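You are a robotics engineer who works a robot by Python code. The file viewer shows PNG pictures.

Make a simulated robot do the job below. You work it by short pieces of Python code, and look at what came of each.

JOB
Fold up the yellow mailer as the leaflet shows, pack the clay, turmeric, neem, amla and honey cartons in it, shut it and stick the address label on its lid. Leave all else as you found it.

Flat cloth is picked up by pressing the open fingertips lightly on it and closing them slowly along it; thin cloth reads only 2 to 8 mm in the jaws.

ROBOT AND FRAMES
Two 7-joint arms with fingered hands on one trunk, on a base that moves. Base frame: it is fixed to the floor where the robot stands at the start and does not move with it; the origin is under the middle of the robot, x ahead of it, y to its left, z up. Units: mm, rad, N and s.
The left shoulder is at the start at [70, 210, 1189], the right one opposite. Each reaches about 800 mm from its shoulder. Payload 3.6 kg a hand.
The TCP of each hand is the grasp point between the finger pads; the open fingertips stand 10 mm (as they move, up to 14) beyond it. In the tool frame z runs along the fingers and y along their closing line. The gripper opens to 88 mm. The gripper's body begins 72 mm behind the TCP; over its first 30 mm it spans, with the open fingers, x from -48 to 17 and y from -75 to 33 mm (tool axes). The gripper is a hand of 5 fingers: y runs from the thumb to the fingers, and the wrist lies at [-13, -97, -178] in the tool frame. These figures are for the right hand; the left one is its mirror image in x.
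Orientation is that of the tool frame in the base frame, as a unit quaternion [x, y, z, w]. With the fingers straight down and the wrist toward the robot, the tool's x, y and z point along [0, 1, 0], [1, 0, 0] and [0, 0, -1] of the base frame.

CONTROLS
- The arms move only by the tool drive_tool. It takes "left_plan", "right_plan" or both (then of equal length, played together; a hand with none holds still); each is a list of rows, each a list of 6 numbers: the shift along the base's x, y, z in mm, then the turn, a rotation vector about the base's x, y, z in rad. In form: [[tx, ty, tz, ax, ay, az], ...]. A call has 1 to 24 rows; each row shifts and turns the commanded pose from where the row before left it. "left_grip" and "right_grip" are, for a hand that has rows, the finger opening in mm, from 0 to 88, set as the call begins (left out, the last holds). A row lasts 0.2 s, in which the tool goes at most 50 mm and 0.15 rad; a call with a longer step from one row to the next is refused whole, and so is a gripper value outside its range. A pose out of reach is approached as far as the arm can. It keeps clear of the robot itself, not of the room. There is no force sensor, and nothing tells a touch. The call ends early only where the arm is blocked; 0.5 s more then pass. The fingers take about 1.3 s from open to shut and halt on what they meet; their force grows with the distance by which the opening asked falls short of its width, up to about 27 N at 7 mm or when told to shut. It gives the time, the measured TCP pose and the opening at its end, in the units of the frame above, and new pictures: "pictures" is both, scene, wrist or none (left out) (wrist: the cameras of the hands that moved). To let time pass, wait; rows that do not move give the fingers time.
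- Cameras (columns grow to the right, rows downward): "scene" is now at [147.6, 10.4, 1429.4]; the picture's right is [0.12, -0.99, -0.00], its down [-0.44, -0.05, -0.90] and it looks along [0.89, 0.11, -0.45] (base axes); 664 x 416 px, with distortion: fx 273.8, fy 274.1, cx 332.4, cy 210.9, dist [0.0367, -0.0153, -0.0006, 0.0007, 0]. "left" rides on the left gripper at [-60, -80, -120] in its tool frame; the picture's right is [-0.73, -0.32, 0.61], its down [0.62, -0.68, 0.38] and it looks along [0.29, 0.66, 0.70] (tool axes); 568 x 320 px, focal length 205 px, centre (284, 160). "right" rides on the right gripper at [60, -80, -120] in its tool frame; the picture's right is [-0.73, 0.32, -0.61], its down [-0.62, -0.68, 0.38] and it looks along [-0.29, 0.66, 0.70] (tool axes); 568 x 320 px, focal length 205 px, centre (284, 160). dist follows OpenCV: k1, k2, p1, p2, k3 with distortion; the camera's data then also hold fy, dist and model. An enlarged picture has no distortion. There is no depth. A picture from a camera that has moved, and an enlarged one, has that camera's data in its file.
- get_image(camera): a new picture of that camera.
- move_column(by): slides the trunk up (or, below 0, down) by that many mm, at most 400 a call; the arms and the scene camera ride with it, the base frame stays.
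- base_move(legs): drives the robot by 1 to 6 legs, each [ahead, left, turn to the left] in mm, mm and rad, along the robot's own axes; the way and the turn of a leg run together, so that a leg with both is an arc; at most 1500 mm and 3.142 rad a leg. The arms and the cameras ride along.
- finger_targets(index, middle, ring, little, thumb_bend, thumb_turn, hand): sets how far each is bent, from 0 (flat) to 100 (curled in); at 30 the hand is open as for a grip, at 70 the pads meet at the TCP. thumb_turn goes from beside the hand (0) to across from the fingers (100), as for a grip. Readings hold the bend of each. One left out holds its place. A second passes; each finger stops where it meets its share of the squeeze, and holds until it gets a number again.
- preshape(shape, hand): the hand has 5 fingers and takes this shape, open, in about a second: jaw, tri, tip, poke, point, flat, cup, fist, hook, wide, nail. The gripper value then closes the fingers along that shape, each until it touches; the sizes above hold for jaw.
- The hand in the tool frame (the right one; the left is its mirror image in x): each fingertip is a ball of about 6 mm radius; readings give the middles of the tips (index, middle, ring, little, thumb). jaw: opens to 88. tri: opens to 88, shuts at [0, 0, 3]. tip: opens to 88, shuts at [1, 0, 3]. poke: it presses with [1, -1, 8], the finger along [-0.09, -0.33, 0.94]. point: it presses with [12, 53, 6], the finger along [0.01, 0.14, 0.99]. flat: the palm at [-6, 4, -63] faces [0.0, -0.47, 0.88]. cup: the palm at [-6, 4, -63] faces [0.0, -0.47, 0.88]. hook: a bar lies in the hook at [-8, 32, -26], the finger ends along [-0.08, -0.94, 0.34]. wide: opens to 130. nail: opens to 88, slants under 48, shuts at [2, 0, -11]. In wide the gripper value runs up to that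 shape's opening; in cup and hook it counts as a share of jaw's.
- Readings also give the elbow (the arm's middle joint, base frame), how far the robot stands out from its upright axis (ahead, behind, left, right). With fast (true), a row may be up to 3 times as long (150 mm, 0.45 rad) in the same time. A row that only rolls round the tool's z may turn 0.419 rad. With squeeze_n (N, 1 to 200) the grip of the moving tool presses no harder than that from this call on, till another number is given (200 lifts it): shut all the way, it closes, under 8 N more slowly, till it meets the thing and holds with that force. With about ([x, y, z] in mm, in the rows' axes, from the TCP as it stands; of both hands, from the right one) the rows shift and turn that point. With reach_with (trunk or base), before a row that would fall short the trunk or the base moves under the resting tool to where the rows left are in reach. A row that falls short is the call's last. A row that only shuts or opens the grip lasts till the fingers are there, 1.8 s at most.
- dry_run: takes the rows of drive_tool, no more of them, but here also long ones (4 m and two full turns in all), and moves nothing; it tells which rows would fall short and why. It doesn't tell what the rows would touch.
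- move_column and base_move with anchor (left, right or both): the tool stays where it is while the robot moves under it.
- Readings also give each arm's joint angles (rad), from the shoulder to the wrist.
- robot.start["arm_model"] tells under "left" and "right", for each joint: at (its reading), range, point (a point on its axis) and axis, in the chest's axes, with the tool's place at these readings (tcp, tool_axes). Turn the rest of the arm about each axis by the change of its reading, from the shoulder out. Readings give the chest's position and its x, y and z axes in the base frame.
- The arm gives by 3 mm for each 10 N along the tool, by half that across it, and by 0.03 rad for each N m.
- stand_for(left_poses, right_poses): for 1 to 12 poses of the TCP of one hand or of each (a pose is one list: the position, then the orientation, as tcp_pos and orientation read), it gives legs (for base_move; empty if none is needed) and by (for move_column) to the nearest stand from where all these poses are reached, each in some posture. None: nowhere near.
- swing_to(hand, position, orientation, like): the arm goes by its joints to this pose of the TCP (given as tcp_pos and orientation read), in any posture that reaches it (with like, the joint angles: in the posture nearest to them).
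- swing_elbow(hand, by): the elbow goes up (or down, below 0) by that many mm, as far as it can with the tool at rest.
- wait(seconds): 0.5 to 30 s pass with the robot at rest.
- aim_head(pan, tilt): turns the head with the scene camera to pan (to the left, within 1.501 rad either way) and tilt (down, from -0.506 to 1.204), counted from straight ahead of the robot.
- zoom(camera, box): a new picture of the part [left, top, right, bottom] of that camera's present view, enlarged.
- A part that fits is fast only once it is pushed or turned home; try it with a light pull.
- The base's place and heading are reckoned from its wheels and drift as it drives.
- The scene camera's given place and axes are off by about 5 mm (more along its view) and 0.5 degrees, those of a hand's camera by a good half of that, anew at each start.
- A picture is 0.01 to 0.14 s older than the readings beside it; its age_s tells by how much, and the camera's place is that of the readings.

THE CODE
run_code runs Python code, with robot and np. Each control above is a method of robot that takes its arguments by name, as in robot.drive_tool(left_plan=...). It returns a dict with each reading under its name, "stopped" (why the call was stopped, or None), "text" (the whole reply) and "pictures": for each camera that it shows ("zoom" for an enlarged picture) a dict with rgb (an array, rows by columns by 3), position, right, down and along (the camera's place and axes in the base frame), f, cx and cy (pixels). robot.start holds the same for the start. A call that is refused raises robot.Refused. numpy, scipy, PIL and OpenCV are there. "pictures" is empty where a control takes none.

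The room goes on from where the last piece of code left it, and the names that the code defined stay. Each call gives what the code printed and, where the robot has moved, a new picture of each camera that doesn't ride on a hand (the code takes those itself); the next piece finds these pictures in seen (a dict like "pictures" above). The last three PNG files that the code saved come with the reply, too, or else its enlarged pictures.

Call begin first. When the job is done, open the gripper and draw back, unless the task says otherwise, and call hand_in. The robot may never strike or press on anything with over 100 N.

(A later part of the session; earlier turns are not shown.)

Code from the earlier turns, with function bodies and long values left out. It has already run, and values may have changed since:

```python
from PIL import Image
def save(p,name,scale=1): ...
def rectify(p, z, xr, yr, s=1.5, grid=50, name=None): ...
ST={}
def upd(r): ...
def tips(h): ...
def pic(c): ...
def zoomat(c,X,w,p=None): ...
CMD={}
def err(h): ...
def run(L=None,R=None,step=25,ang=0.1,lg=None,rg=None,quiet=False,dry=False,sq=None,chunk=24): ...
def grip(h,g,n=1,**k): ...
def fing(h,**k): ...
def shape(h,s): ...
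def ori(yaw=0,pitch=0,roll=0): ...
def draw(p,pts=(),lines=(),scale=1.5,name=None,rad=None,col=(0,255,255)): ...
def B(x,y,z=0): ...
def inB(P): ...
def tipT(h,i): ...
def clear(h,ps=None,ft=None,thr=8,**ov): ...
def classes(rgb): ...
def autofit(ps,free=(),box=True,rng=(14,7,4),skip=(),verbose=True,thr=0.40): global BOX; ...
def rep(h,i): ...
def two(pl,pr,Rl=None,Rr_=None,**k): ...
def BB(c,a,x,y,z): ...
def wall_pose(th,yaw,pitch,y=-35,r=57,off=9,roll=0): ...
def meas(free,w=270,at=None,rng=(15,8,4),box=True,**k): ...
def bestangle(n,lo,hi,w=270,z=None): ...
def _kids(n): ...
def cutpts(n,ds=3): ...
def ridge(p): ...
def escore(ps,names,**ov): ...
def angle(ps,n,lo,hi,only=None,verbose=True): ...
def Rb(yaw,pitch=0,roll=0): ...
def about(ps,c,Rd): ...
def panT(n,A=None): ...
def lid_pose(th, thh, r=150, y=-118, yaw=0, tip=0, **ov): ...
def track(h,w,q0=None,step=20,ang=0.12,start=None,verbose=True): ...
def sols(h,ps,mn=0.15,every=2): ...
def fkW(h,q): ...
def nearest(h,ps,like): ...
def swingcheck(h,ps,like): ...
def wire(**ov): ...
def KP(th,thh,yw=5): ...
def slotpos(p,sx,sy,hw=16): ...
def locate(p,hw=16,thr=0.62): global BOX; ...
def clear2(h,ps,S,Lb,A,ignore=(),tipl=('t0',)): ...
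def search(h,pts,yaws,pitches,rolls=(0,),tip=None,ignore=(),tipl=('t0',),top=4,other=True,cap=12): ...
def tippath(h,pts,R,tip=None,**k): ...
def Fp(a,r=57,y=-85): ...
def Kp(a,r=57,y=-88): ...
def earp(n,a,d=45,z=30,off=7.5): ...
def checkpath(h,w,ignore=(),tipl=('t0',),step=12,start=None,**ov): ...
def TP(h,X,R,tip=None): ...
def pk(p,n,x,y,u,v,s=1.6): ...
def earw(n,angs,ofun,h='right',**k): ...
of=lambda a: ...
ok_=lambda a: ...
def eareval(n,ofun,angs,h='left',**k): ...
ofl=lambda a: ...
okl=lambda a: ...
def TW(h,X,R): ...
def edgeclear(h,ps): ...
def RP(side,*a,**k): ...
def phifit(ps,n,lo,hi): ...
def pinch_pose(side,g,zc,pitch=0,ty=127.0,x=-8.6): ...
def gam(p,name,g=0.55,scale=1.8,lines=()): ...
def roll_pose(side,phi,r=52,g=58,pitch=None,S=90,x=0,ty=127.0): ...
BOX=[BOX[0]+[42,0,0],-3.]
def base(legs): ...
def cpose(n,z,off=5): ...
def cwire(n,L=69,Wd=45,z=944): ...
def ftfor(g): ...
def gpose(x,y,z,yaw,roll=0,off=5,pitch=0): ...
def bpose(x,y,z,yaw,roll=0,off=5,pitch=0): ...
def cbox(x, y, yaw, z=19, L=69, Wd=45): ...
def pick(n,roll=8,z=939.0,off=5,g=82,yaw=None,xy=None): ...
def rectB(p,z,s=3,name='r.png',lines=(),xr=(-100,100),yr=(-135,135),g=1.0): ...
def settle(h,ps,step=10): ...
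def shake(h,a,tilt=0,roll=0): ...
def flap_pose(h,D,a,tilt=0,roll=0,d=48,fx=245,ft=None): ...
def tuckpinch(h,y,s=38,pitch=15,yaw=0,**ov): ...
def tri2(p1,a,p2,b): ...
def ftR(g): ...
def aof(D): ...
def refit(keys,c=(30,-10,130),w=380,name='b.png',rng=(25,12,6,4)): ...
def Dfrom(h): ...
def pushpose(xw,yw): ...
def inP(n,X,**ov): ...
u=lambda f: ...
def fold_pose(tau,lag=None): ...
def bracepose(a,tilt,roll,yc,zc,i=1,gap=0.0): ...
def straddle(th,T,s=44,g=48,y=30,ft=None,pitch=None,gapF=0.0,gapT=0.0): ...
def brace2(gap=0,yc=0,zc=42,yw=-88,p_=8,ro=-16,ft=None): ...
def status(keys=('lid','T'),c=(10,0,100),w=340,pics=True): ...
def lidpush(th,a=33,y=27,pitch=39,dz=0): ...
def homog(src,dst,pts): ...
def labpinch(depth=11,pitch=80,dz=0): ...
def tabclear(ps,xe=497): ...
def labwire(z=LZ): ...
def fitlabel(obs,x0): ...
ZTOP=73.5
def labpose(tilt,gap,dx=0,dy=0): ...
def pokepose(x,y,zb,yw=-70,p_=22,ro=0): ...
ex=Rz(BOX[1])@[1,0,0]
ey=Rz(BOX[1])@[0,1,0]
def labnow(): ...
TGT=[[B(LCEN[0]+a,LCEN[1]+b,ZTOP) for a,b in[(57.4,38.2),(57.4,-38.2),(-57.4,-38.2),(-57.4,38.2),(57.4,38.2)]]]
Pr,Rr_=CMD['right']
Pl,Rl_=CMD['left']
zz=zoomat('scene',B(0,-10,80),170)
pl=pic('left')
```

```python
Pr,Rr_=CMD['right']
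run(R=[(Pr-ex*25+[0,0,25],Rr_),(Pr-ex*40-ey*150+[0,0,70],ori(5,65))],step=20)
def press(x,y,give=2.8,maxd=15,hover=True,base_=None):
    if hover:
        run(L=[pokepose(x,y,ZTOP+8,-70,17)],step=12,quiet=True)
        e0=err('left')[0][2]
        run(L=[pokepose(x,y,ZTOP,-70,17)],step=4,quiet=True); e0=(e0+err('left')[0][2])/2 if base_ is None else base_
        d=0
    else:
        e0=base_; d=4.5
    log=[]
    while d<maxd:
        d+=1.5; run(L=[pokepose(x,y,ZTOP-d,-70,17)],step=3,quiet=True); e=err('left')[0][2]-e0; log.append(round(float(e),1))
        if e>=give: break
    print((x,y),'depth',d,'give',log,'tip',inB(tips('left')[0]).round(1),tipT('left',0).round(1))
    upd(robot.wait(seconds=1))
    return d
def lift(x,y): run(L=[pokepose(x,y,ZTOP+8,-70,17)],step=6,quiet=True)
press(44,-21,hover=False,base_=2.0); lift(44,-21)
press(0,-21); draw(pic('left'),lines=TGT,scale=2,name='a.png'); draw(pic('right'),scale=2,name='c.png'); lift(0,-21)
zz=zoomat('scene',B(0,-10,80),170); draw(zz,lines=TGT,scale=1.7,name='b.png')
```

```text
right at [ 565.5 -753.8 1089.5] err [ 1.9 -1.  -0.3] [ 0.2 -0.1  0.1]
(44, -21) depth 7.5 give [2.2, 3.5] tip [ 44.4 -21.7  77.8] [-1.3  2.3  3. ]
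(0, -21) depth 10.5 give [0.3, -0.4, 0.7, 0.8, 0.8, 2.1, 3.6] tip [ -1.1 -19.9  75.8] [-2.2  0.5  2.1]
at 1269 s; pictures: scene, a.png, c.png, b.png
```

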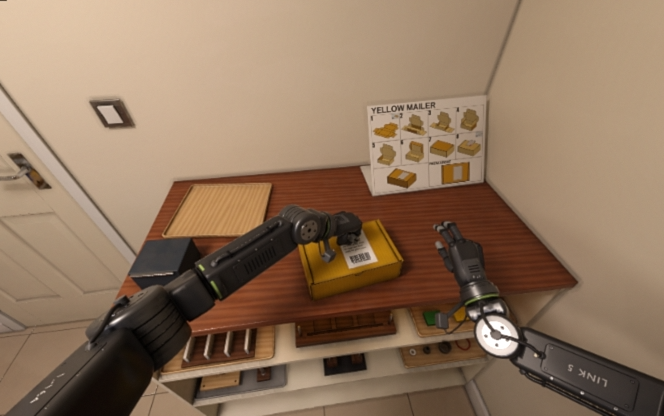

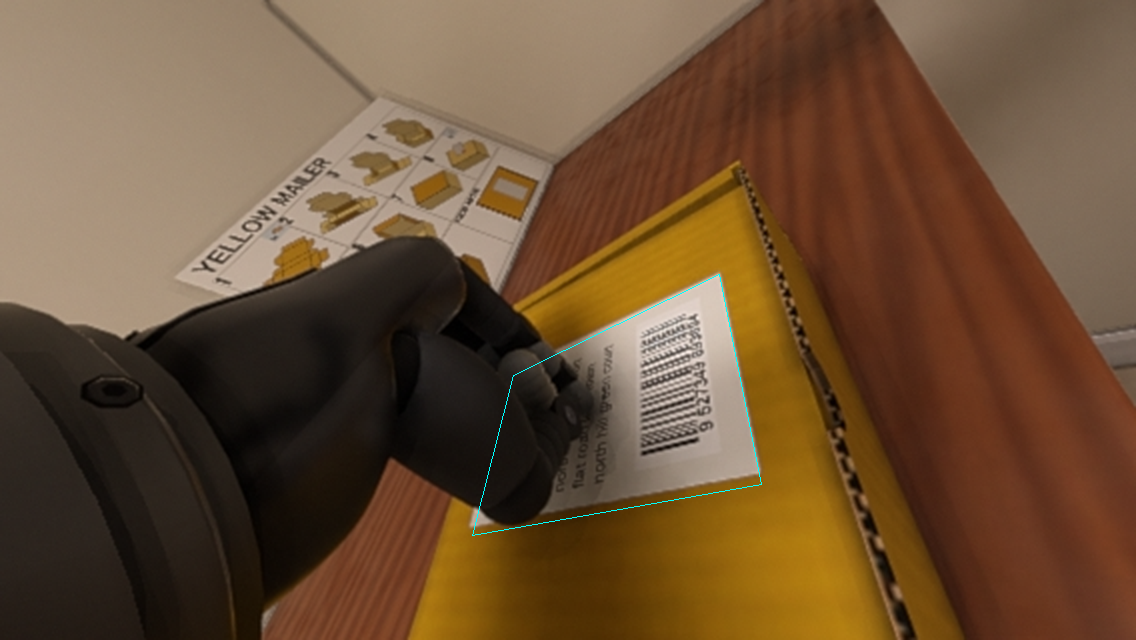

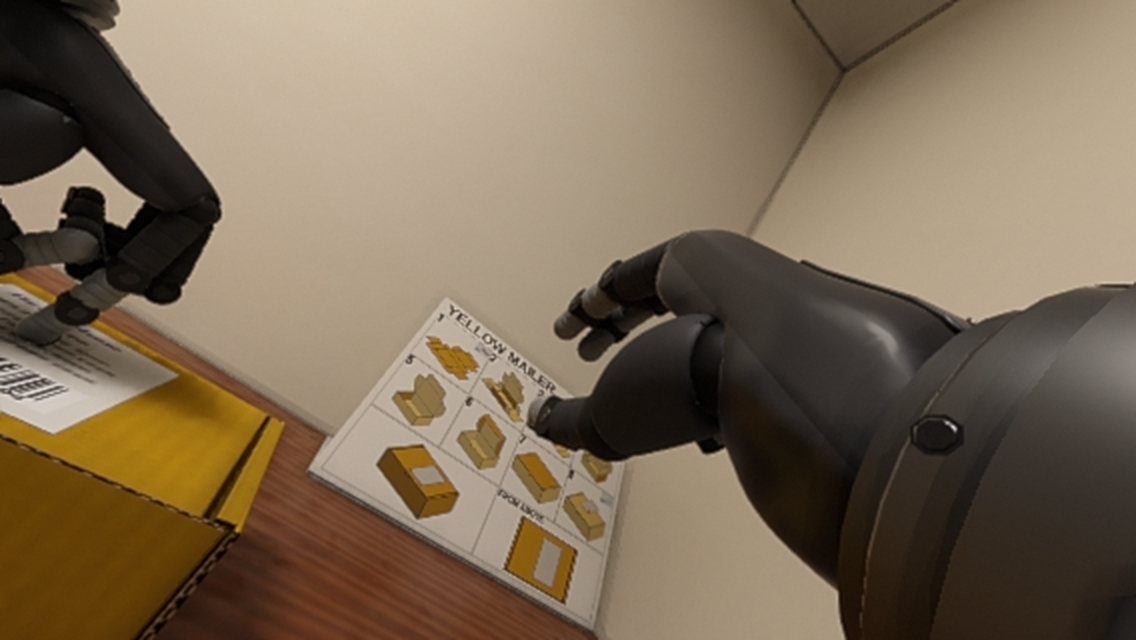

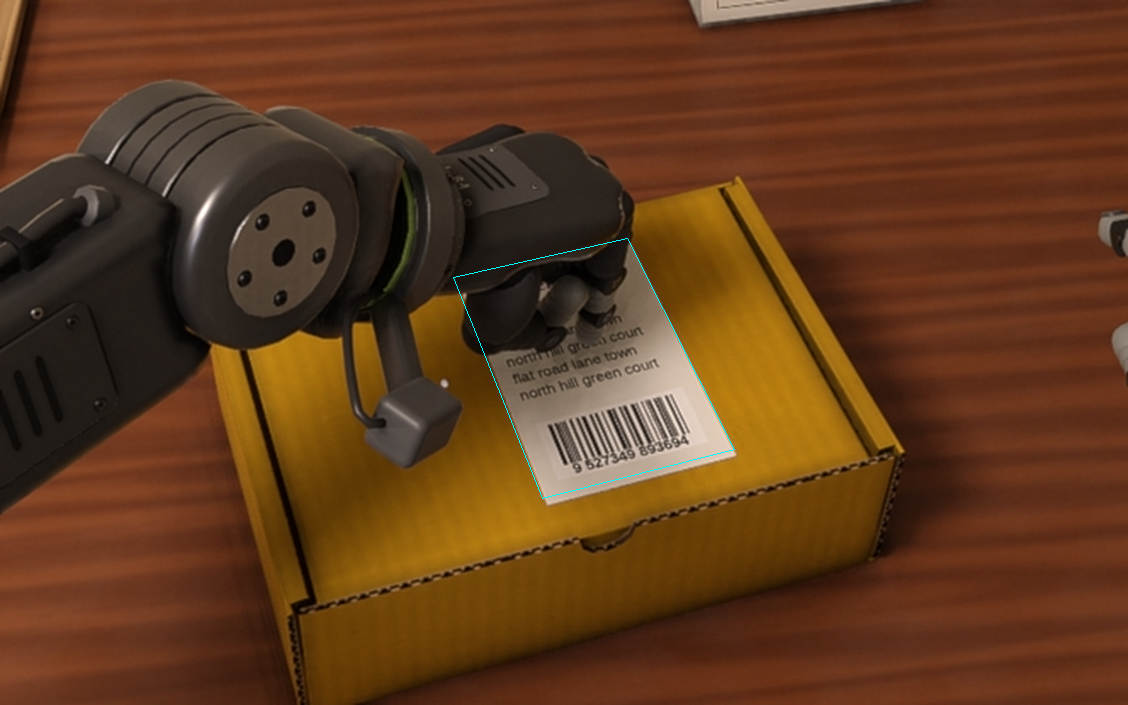

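```python
for x,y in [(-44,-21),(-44,-47),(-44,5),(0,5),(0,-47),(44,-47),(44,5)]:
    press(x,y,give=2.4,maxd=15); lift(x,y)
run(L=[pokepose(30,20,ZTOP+50,-70,20),pokepose(20,190,ZTOP+70,-70,28)],step=20)
zz=zoomat('scene',B(0,0,60),170); save(zz,'b.png'); rectB(zz,72,s=3.5,name='r.png',lines=[[(57.4-1,18.2),(57.4-1,-58.2),(-57.4-1,-58.2),(-57.4-1,18.2),(57.4-1,18.2)]])
save(zoomat('left',B(-10,0,70),330),'a.png')
```

```text
(-44, -21) depth 10.5 give [-0.5, -1.1, -0.1, 0.0, 0.6, 1.9, 2.5] tip [-44.4 -20.1  72.7] [-2.   0.2  3.5]
(-44, -47) depth 10.5 give [1.8, 0.7, 0.1, -0.4, 0.2, 1.6, 2.9] tip [-43.7 -47.1  73.2] [-2.   2.   3.2]
(-44, 5) depth 12.0 give [0.4, -0.6, 0.4, -0.4, -0.5, 1.2, 2.4, 3.8] tip [-44.1   7.4  72.1] [-2.1 -0.3  3.1]
(0, 5) depth 7.5 give [-0.5, 0.6, 1.4, 1.4, 2.6] tip [-1.6  6.9 75.6] [-2.4 -0.2  3.3]
(0, -47) depth 7.5 give [1.3, 1.5, 1.9, 1.5, 2.8] tip [ -0.3 -45.5  76.5] [-1.7 -0.2  1.6]
(44, -47) depth 9.0 give [0.1, 1.0, 0.5, 1.7, 2.3, 3.3] tip [ 43.4 -46.2  75.5] [-1.8  0.2  2.2]
(44, 5) depth 7.5 give [0.4, 0.9, 0.9, 1.5, 2.9] tip [43.4  6.6 77.1] [-1.9  0.9  2.3]
left at [ 624.3 -370.2 1073.3] err [ 0.3 -1.4  0.1] [ 0.4 -0.   0.3]
at 1333 s; pictures: scene, b.png, r.png, a.png
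```

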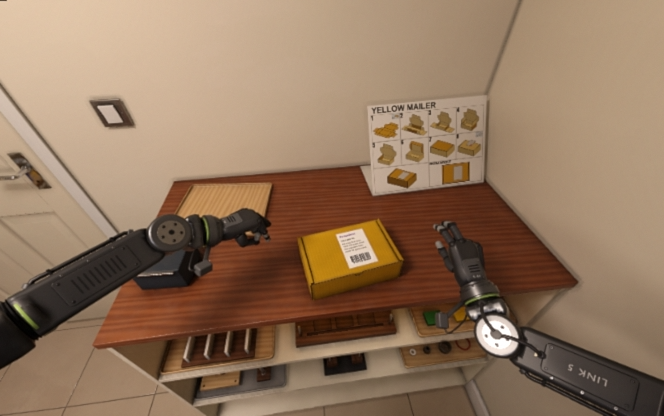

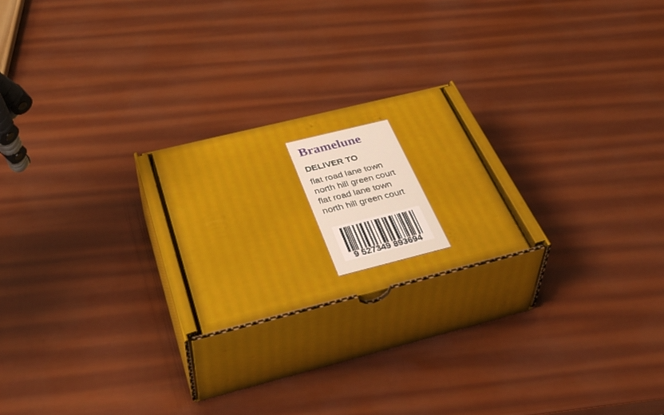

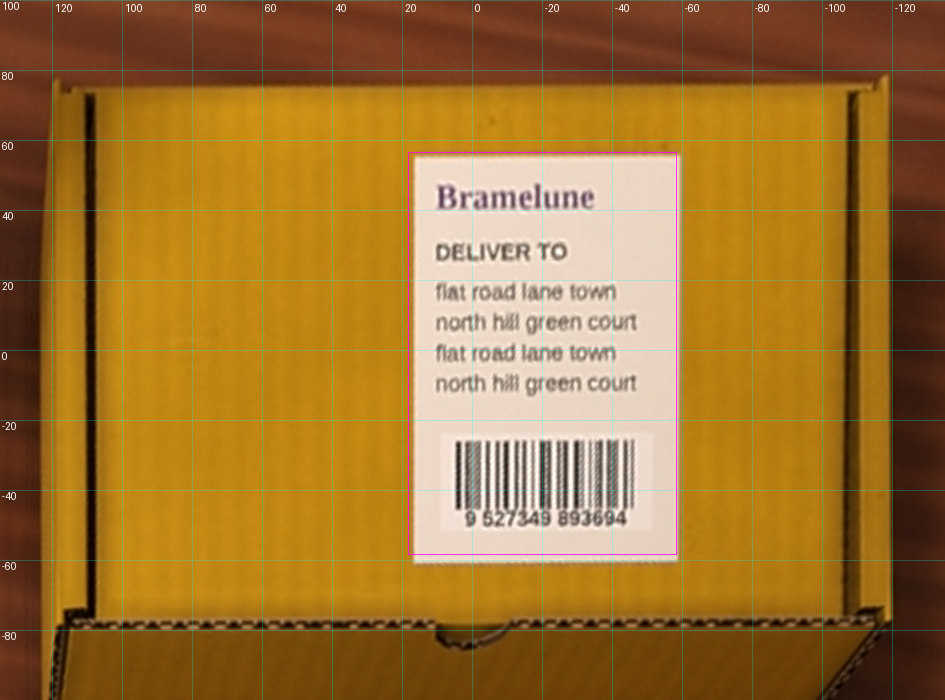

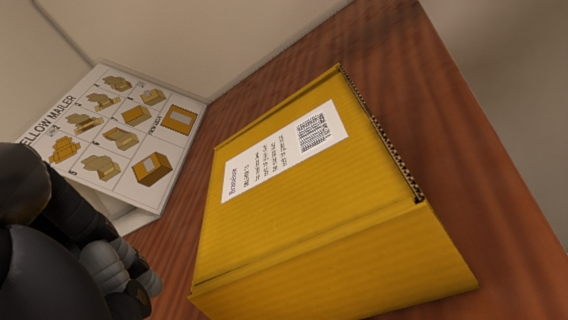

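```python
z0=zoomat('scene',B(0,0,60),170); autofit(z0,[],rng=(12,6,4),skip=('FL','FR','KR','KL')); B0=(BOX[0].copy(),BOX[1]); im0=rectB(z0,71,s=2.5,name=None)
run(L=[pokepose(10,20,ZTOP+50,-70,20),pokepose(5,-30,ZTOP+10,-70,17)],step=20,quiet=True)
run(L=[pokepose(5,-30,ZTOP-5.5,-70,17)],step=3); t0_=inB(tips('left')[0])
run(L=[pokepose(5,-18,ZTOP-5.5,-70,17)],step=2); print(t0_.round(1),inB(tips('left')[0]).round(1))
lift(5,-18)
run(L=[pokepose(20,20,ZTOP+50,-70,20),pokepose(20,190,ZTOP+70,-70,28)],step=20,quiet=True)
z1=zoomat('scene',B(0,0,60),170); autofit(z1,[],rng=(20,12,6,4),skip=('FL','FR','KR','KL')); im1=rectB(z1,71,s=2.5,name=None)
M=Image.new('RGB',(im0.width*2,im0.height)); M.paste(im0,(0,0)); M.paste(im1,(im0.width,0)); M.save('r.png')
```

```text
BOX [ 642.5 -564.4  922.2] 11.92 {} n 240 med 0.62
left at [ 653.  -590.4 1000.4] err [-0.2 -2.8  1.7] [0.2 0.1 0.1]
left at [ 651.5 -579.4 1001.4] err [ 0.7 -3.6  2.7] [-0.   0.1 -0.2]
[  1.7 -25.7  76.2] [  2.5 -14.7  77.2]
BOX [ 642.4 -564.4  922.2] 11.93 {} n 238 med 0.64
at 1344 s; pictures: scene, r.png
```

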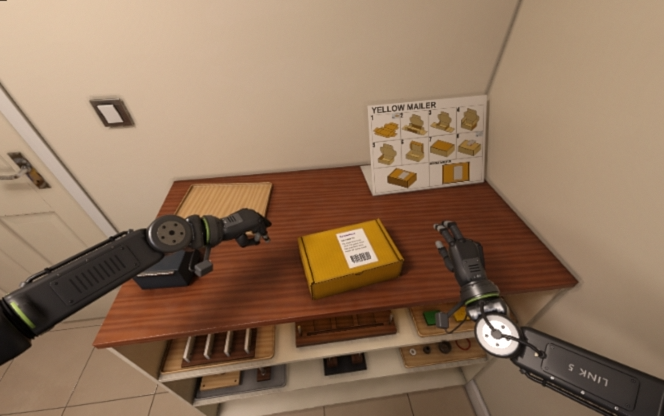

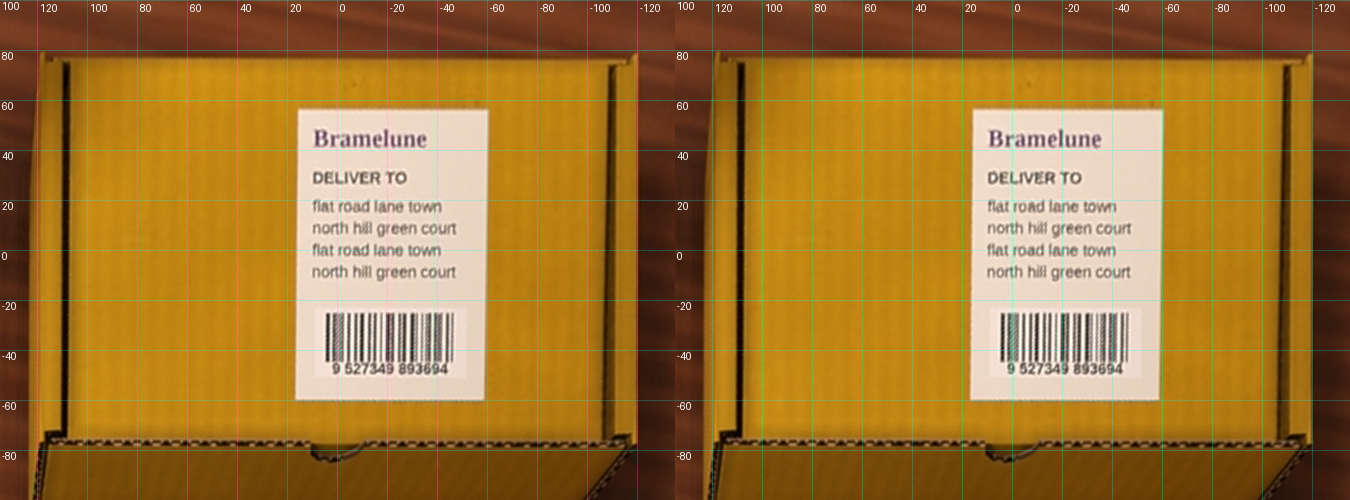

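```python
run(L=[(np.array([520,-230,1150.]),ori(-55,25))],R=[(np.array([520,-800,1140.]),ori(10,55))],step=20)
shape('left','jaw'); shape('right','jaw'); grip('left',88,sq=200); grip('right',88,sq=200)
upd(robot.wait(seconds=20))
p=pic('scene'); draw(p,scale=2,name='a.png')
save(zoomat('scene',B(0,0,50),170),'b.png')
rectify(p,925,(480,1100),(-1100,60),s=1.0,grid=100,name='c.png')
print(ST['left_grip_width'],ST['right_grip_width'],clear('left',thr=100),clear('right',thr=100))
```

```text
left at [ 519.5 -231.8 1151.3] err [-0.5 -1.8  1.3] [ 0.1  0.  -0.1]
right at [ 521.9 -798.8 1137.8] err [ 1.9  1.2 -2.2] [ 0.3 -0.  -0. ]
left at [ 519.3 -231.8 1151.3] err [-0.7 -1.8  1.3] [ 0.1  0.  -0.1]
right at [ 520.2 -800.7 1138.3] err [ 0.2 -0.7 -1.7] [ 0.3 -0.2 -0. ]
81.4 86.6 {} {}
at 1371 s; pictures: scene, a.png, b.png, c.png
```

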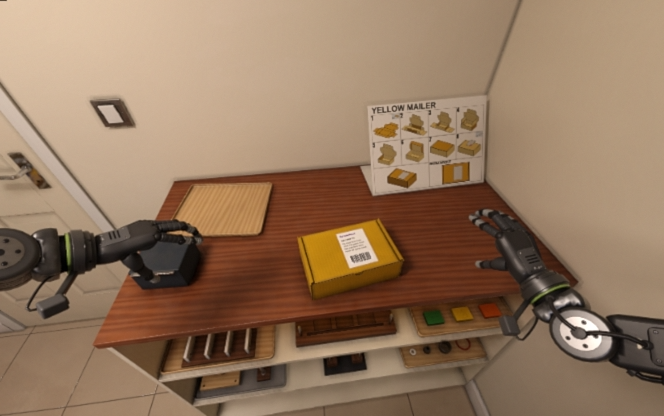

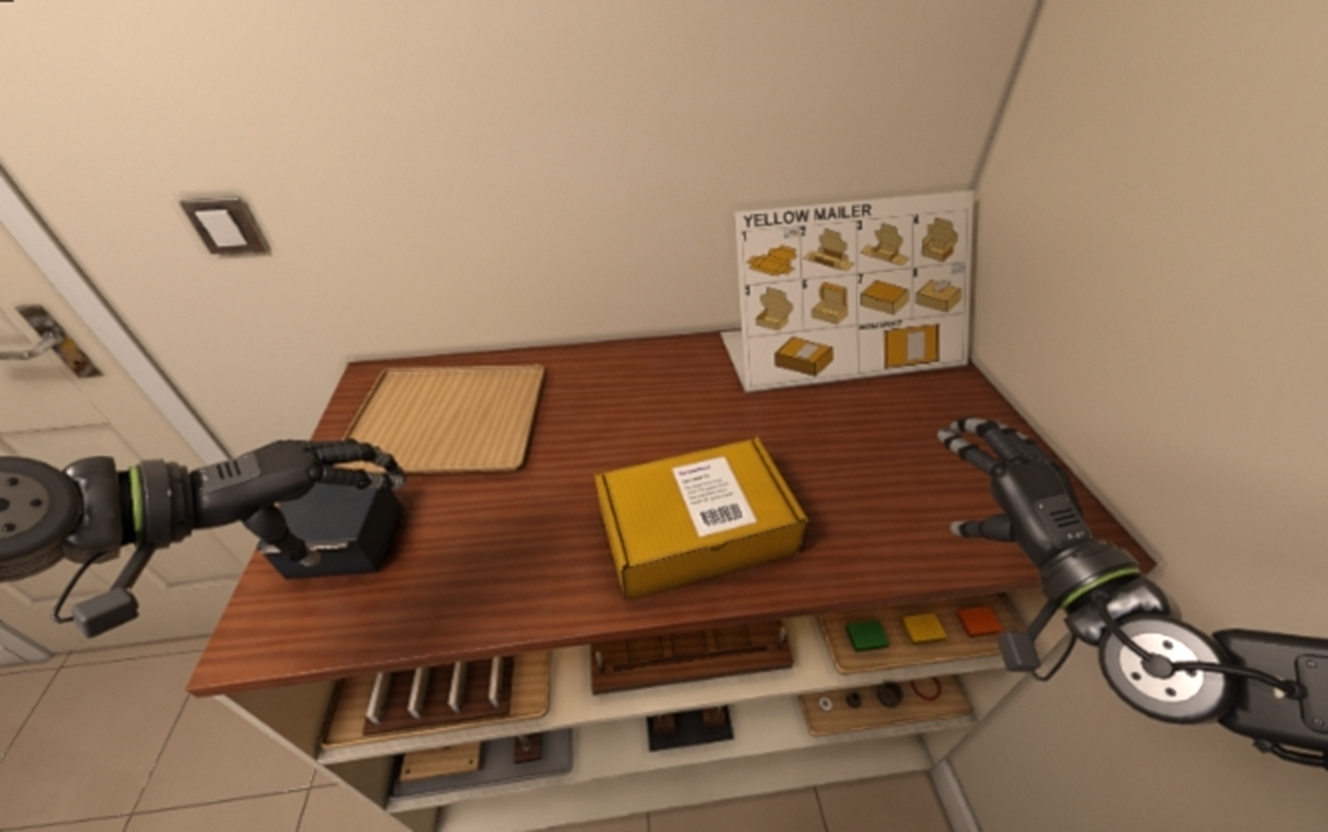

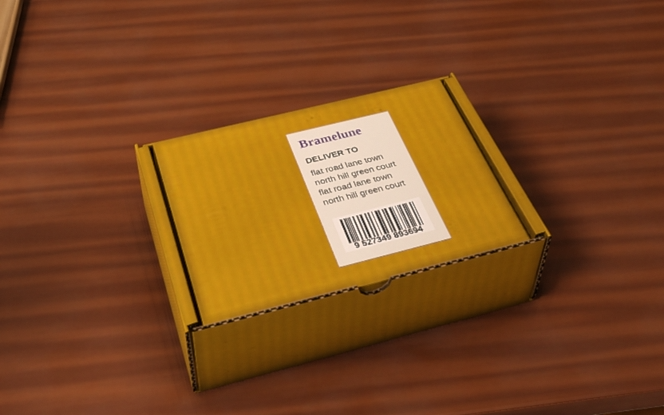

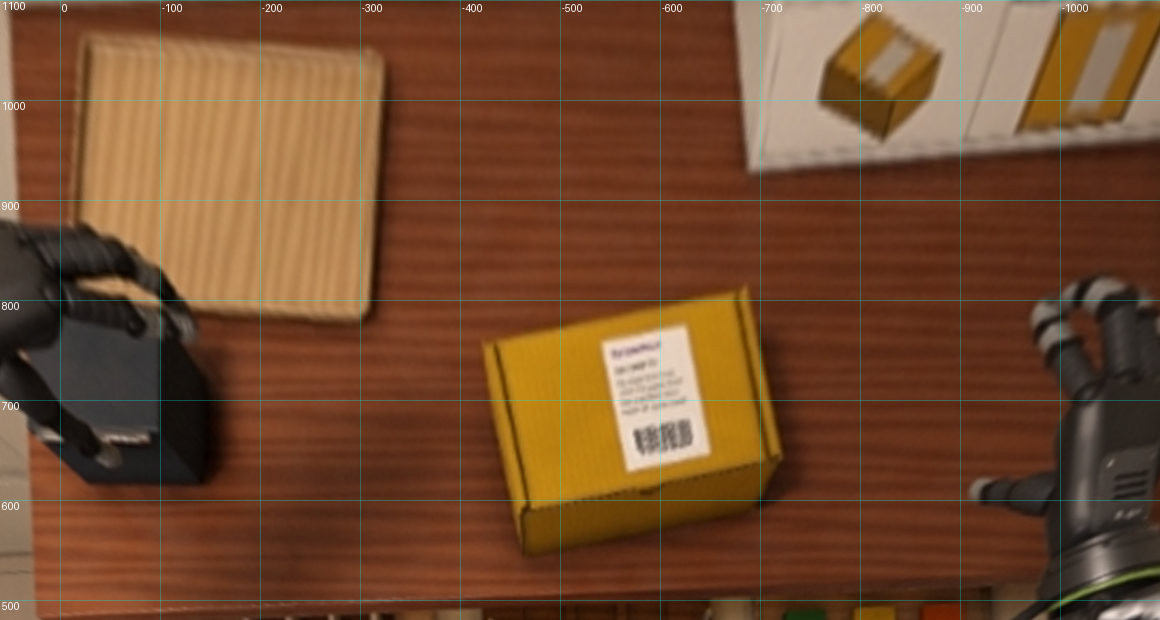

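Request:
hand_in()

```text
Handed in.
```

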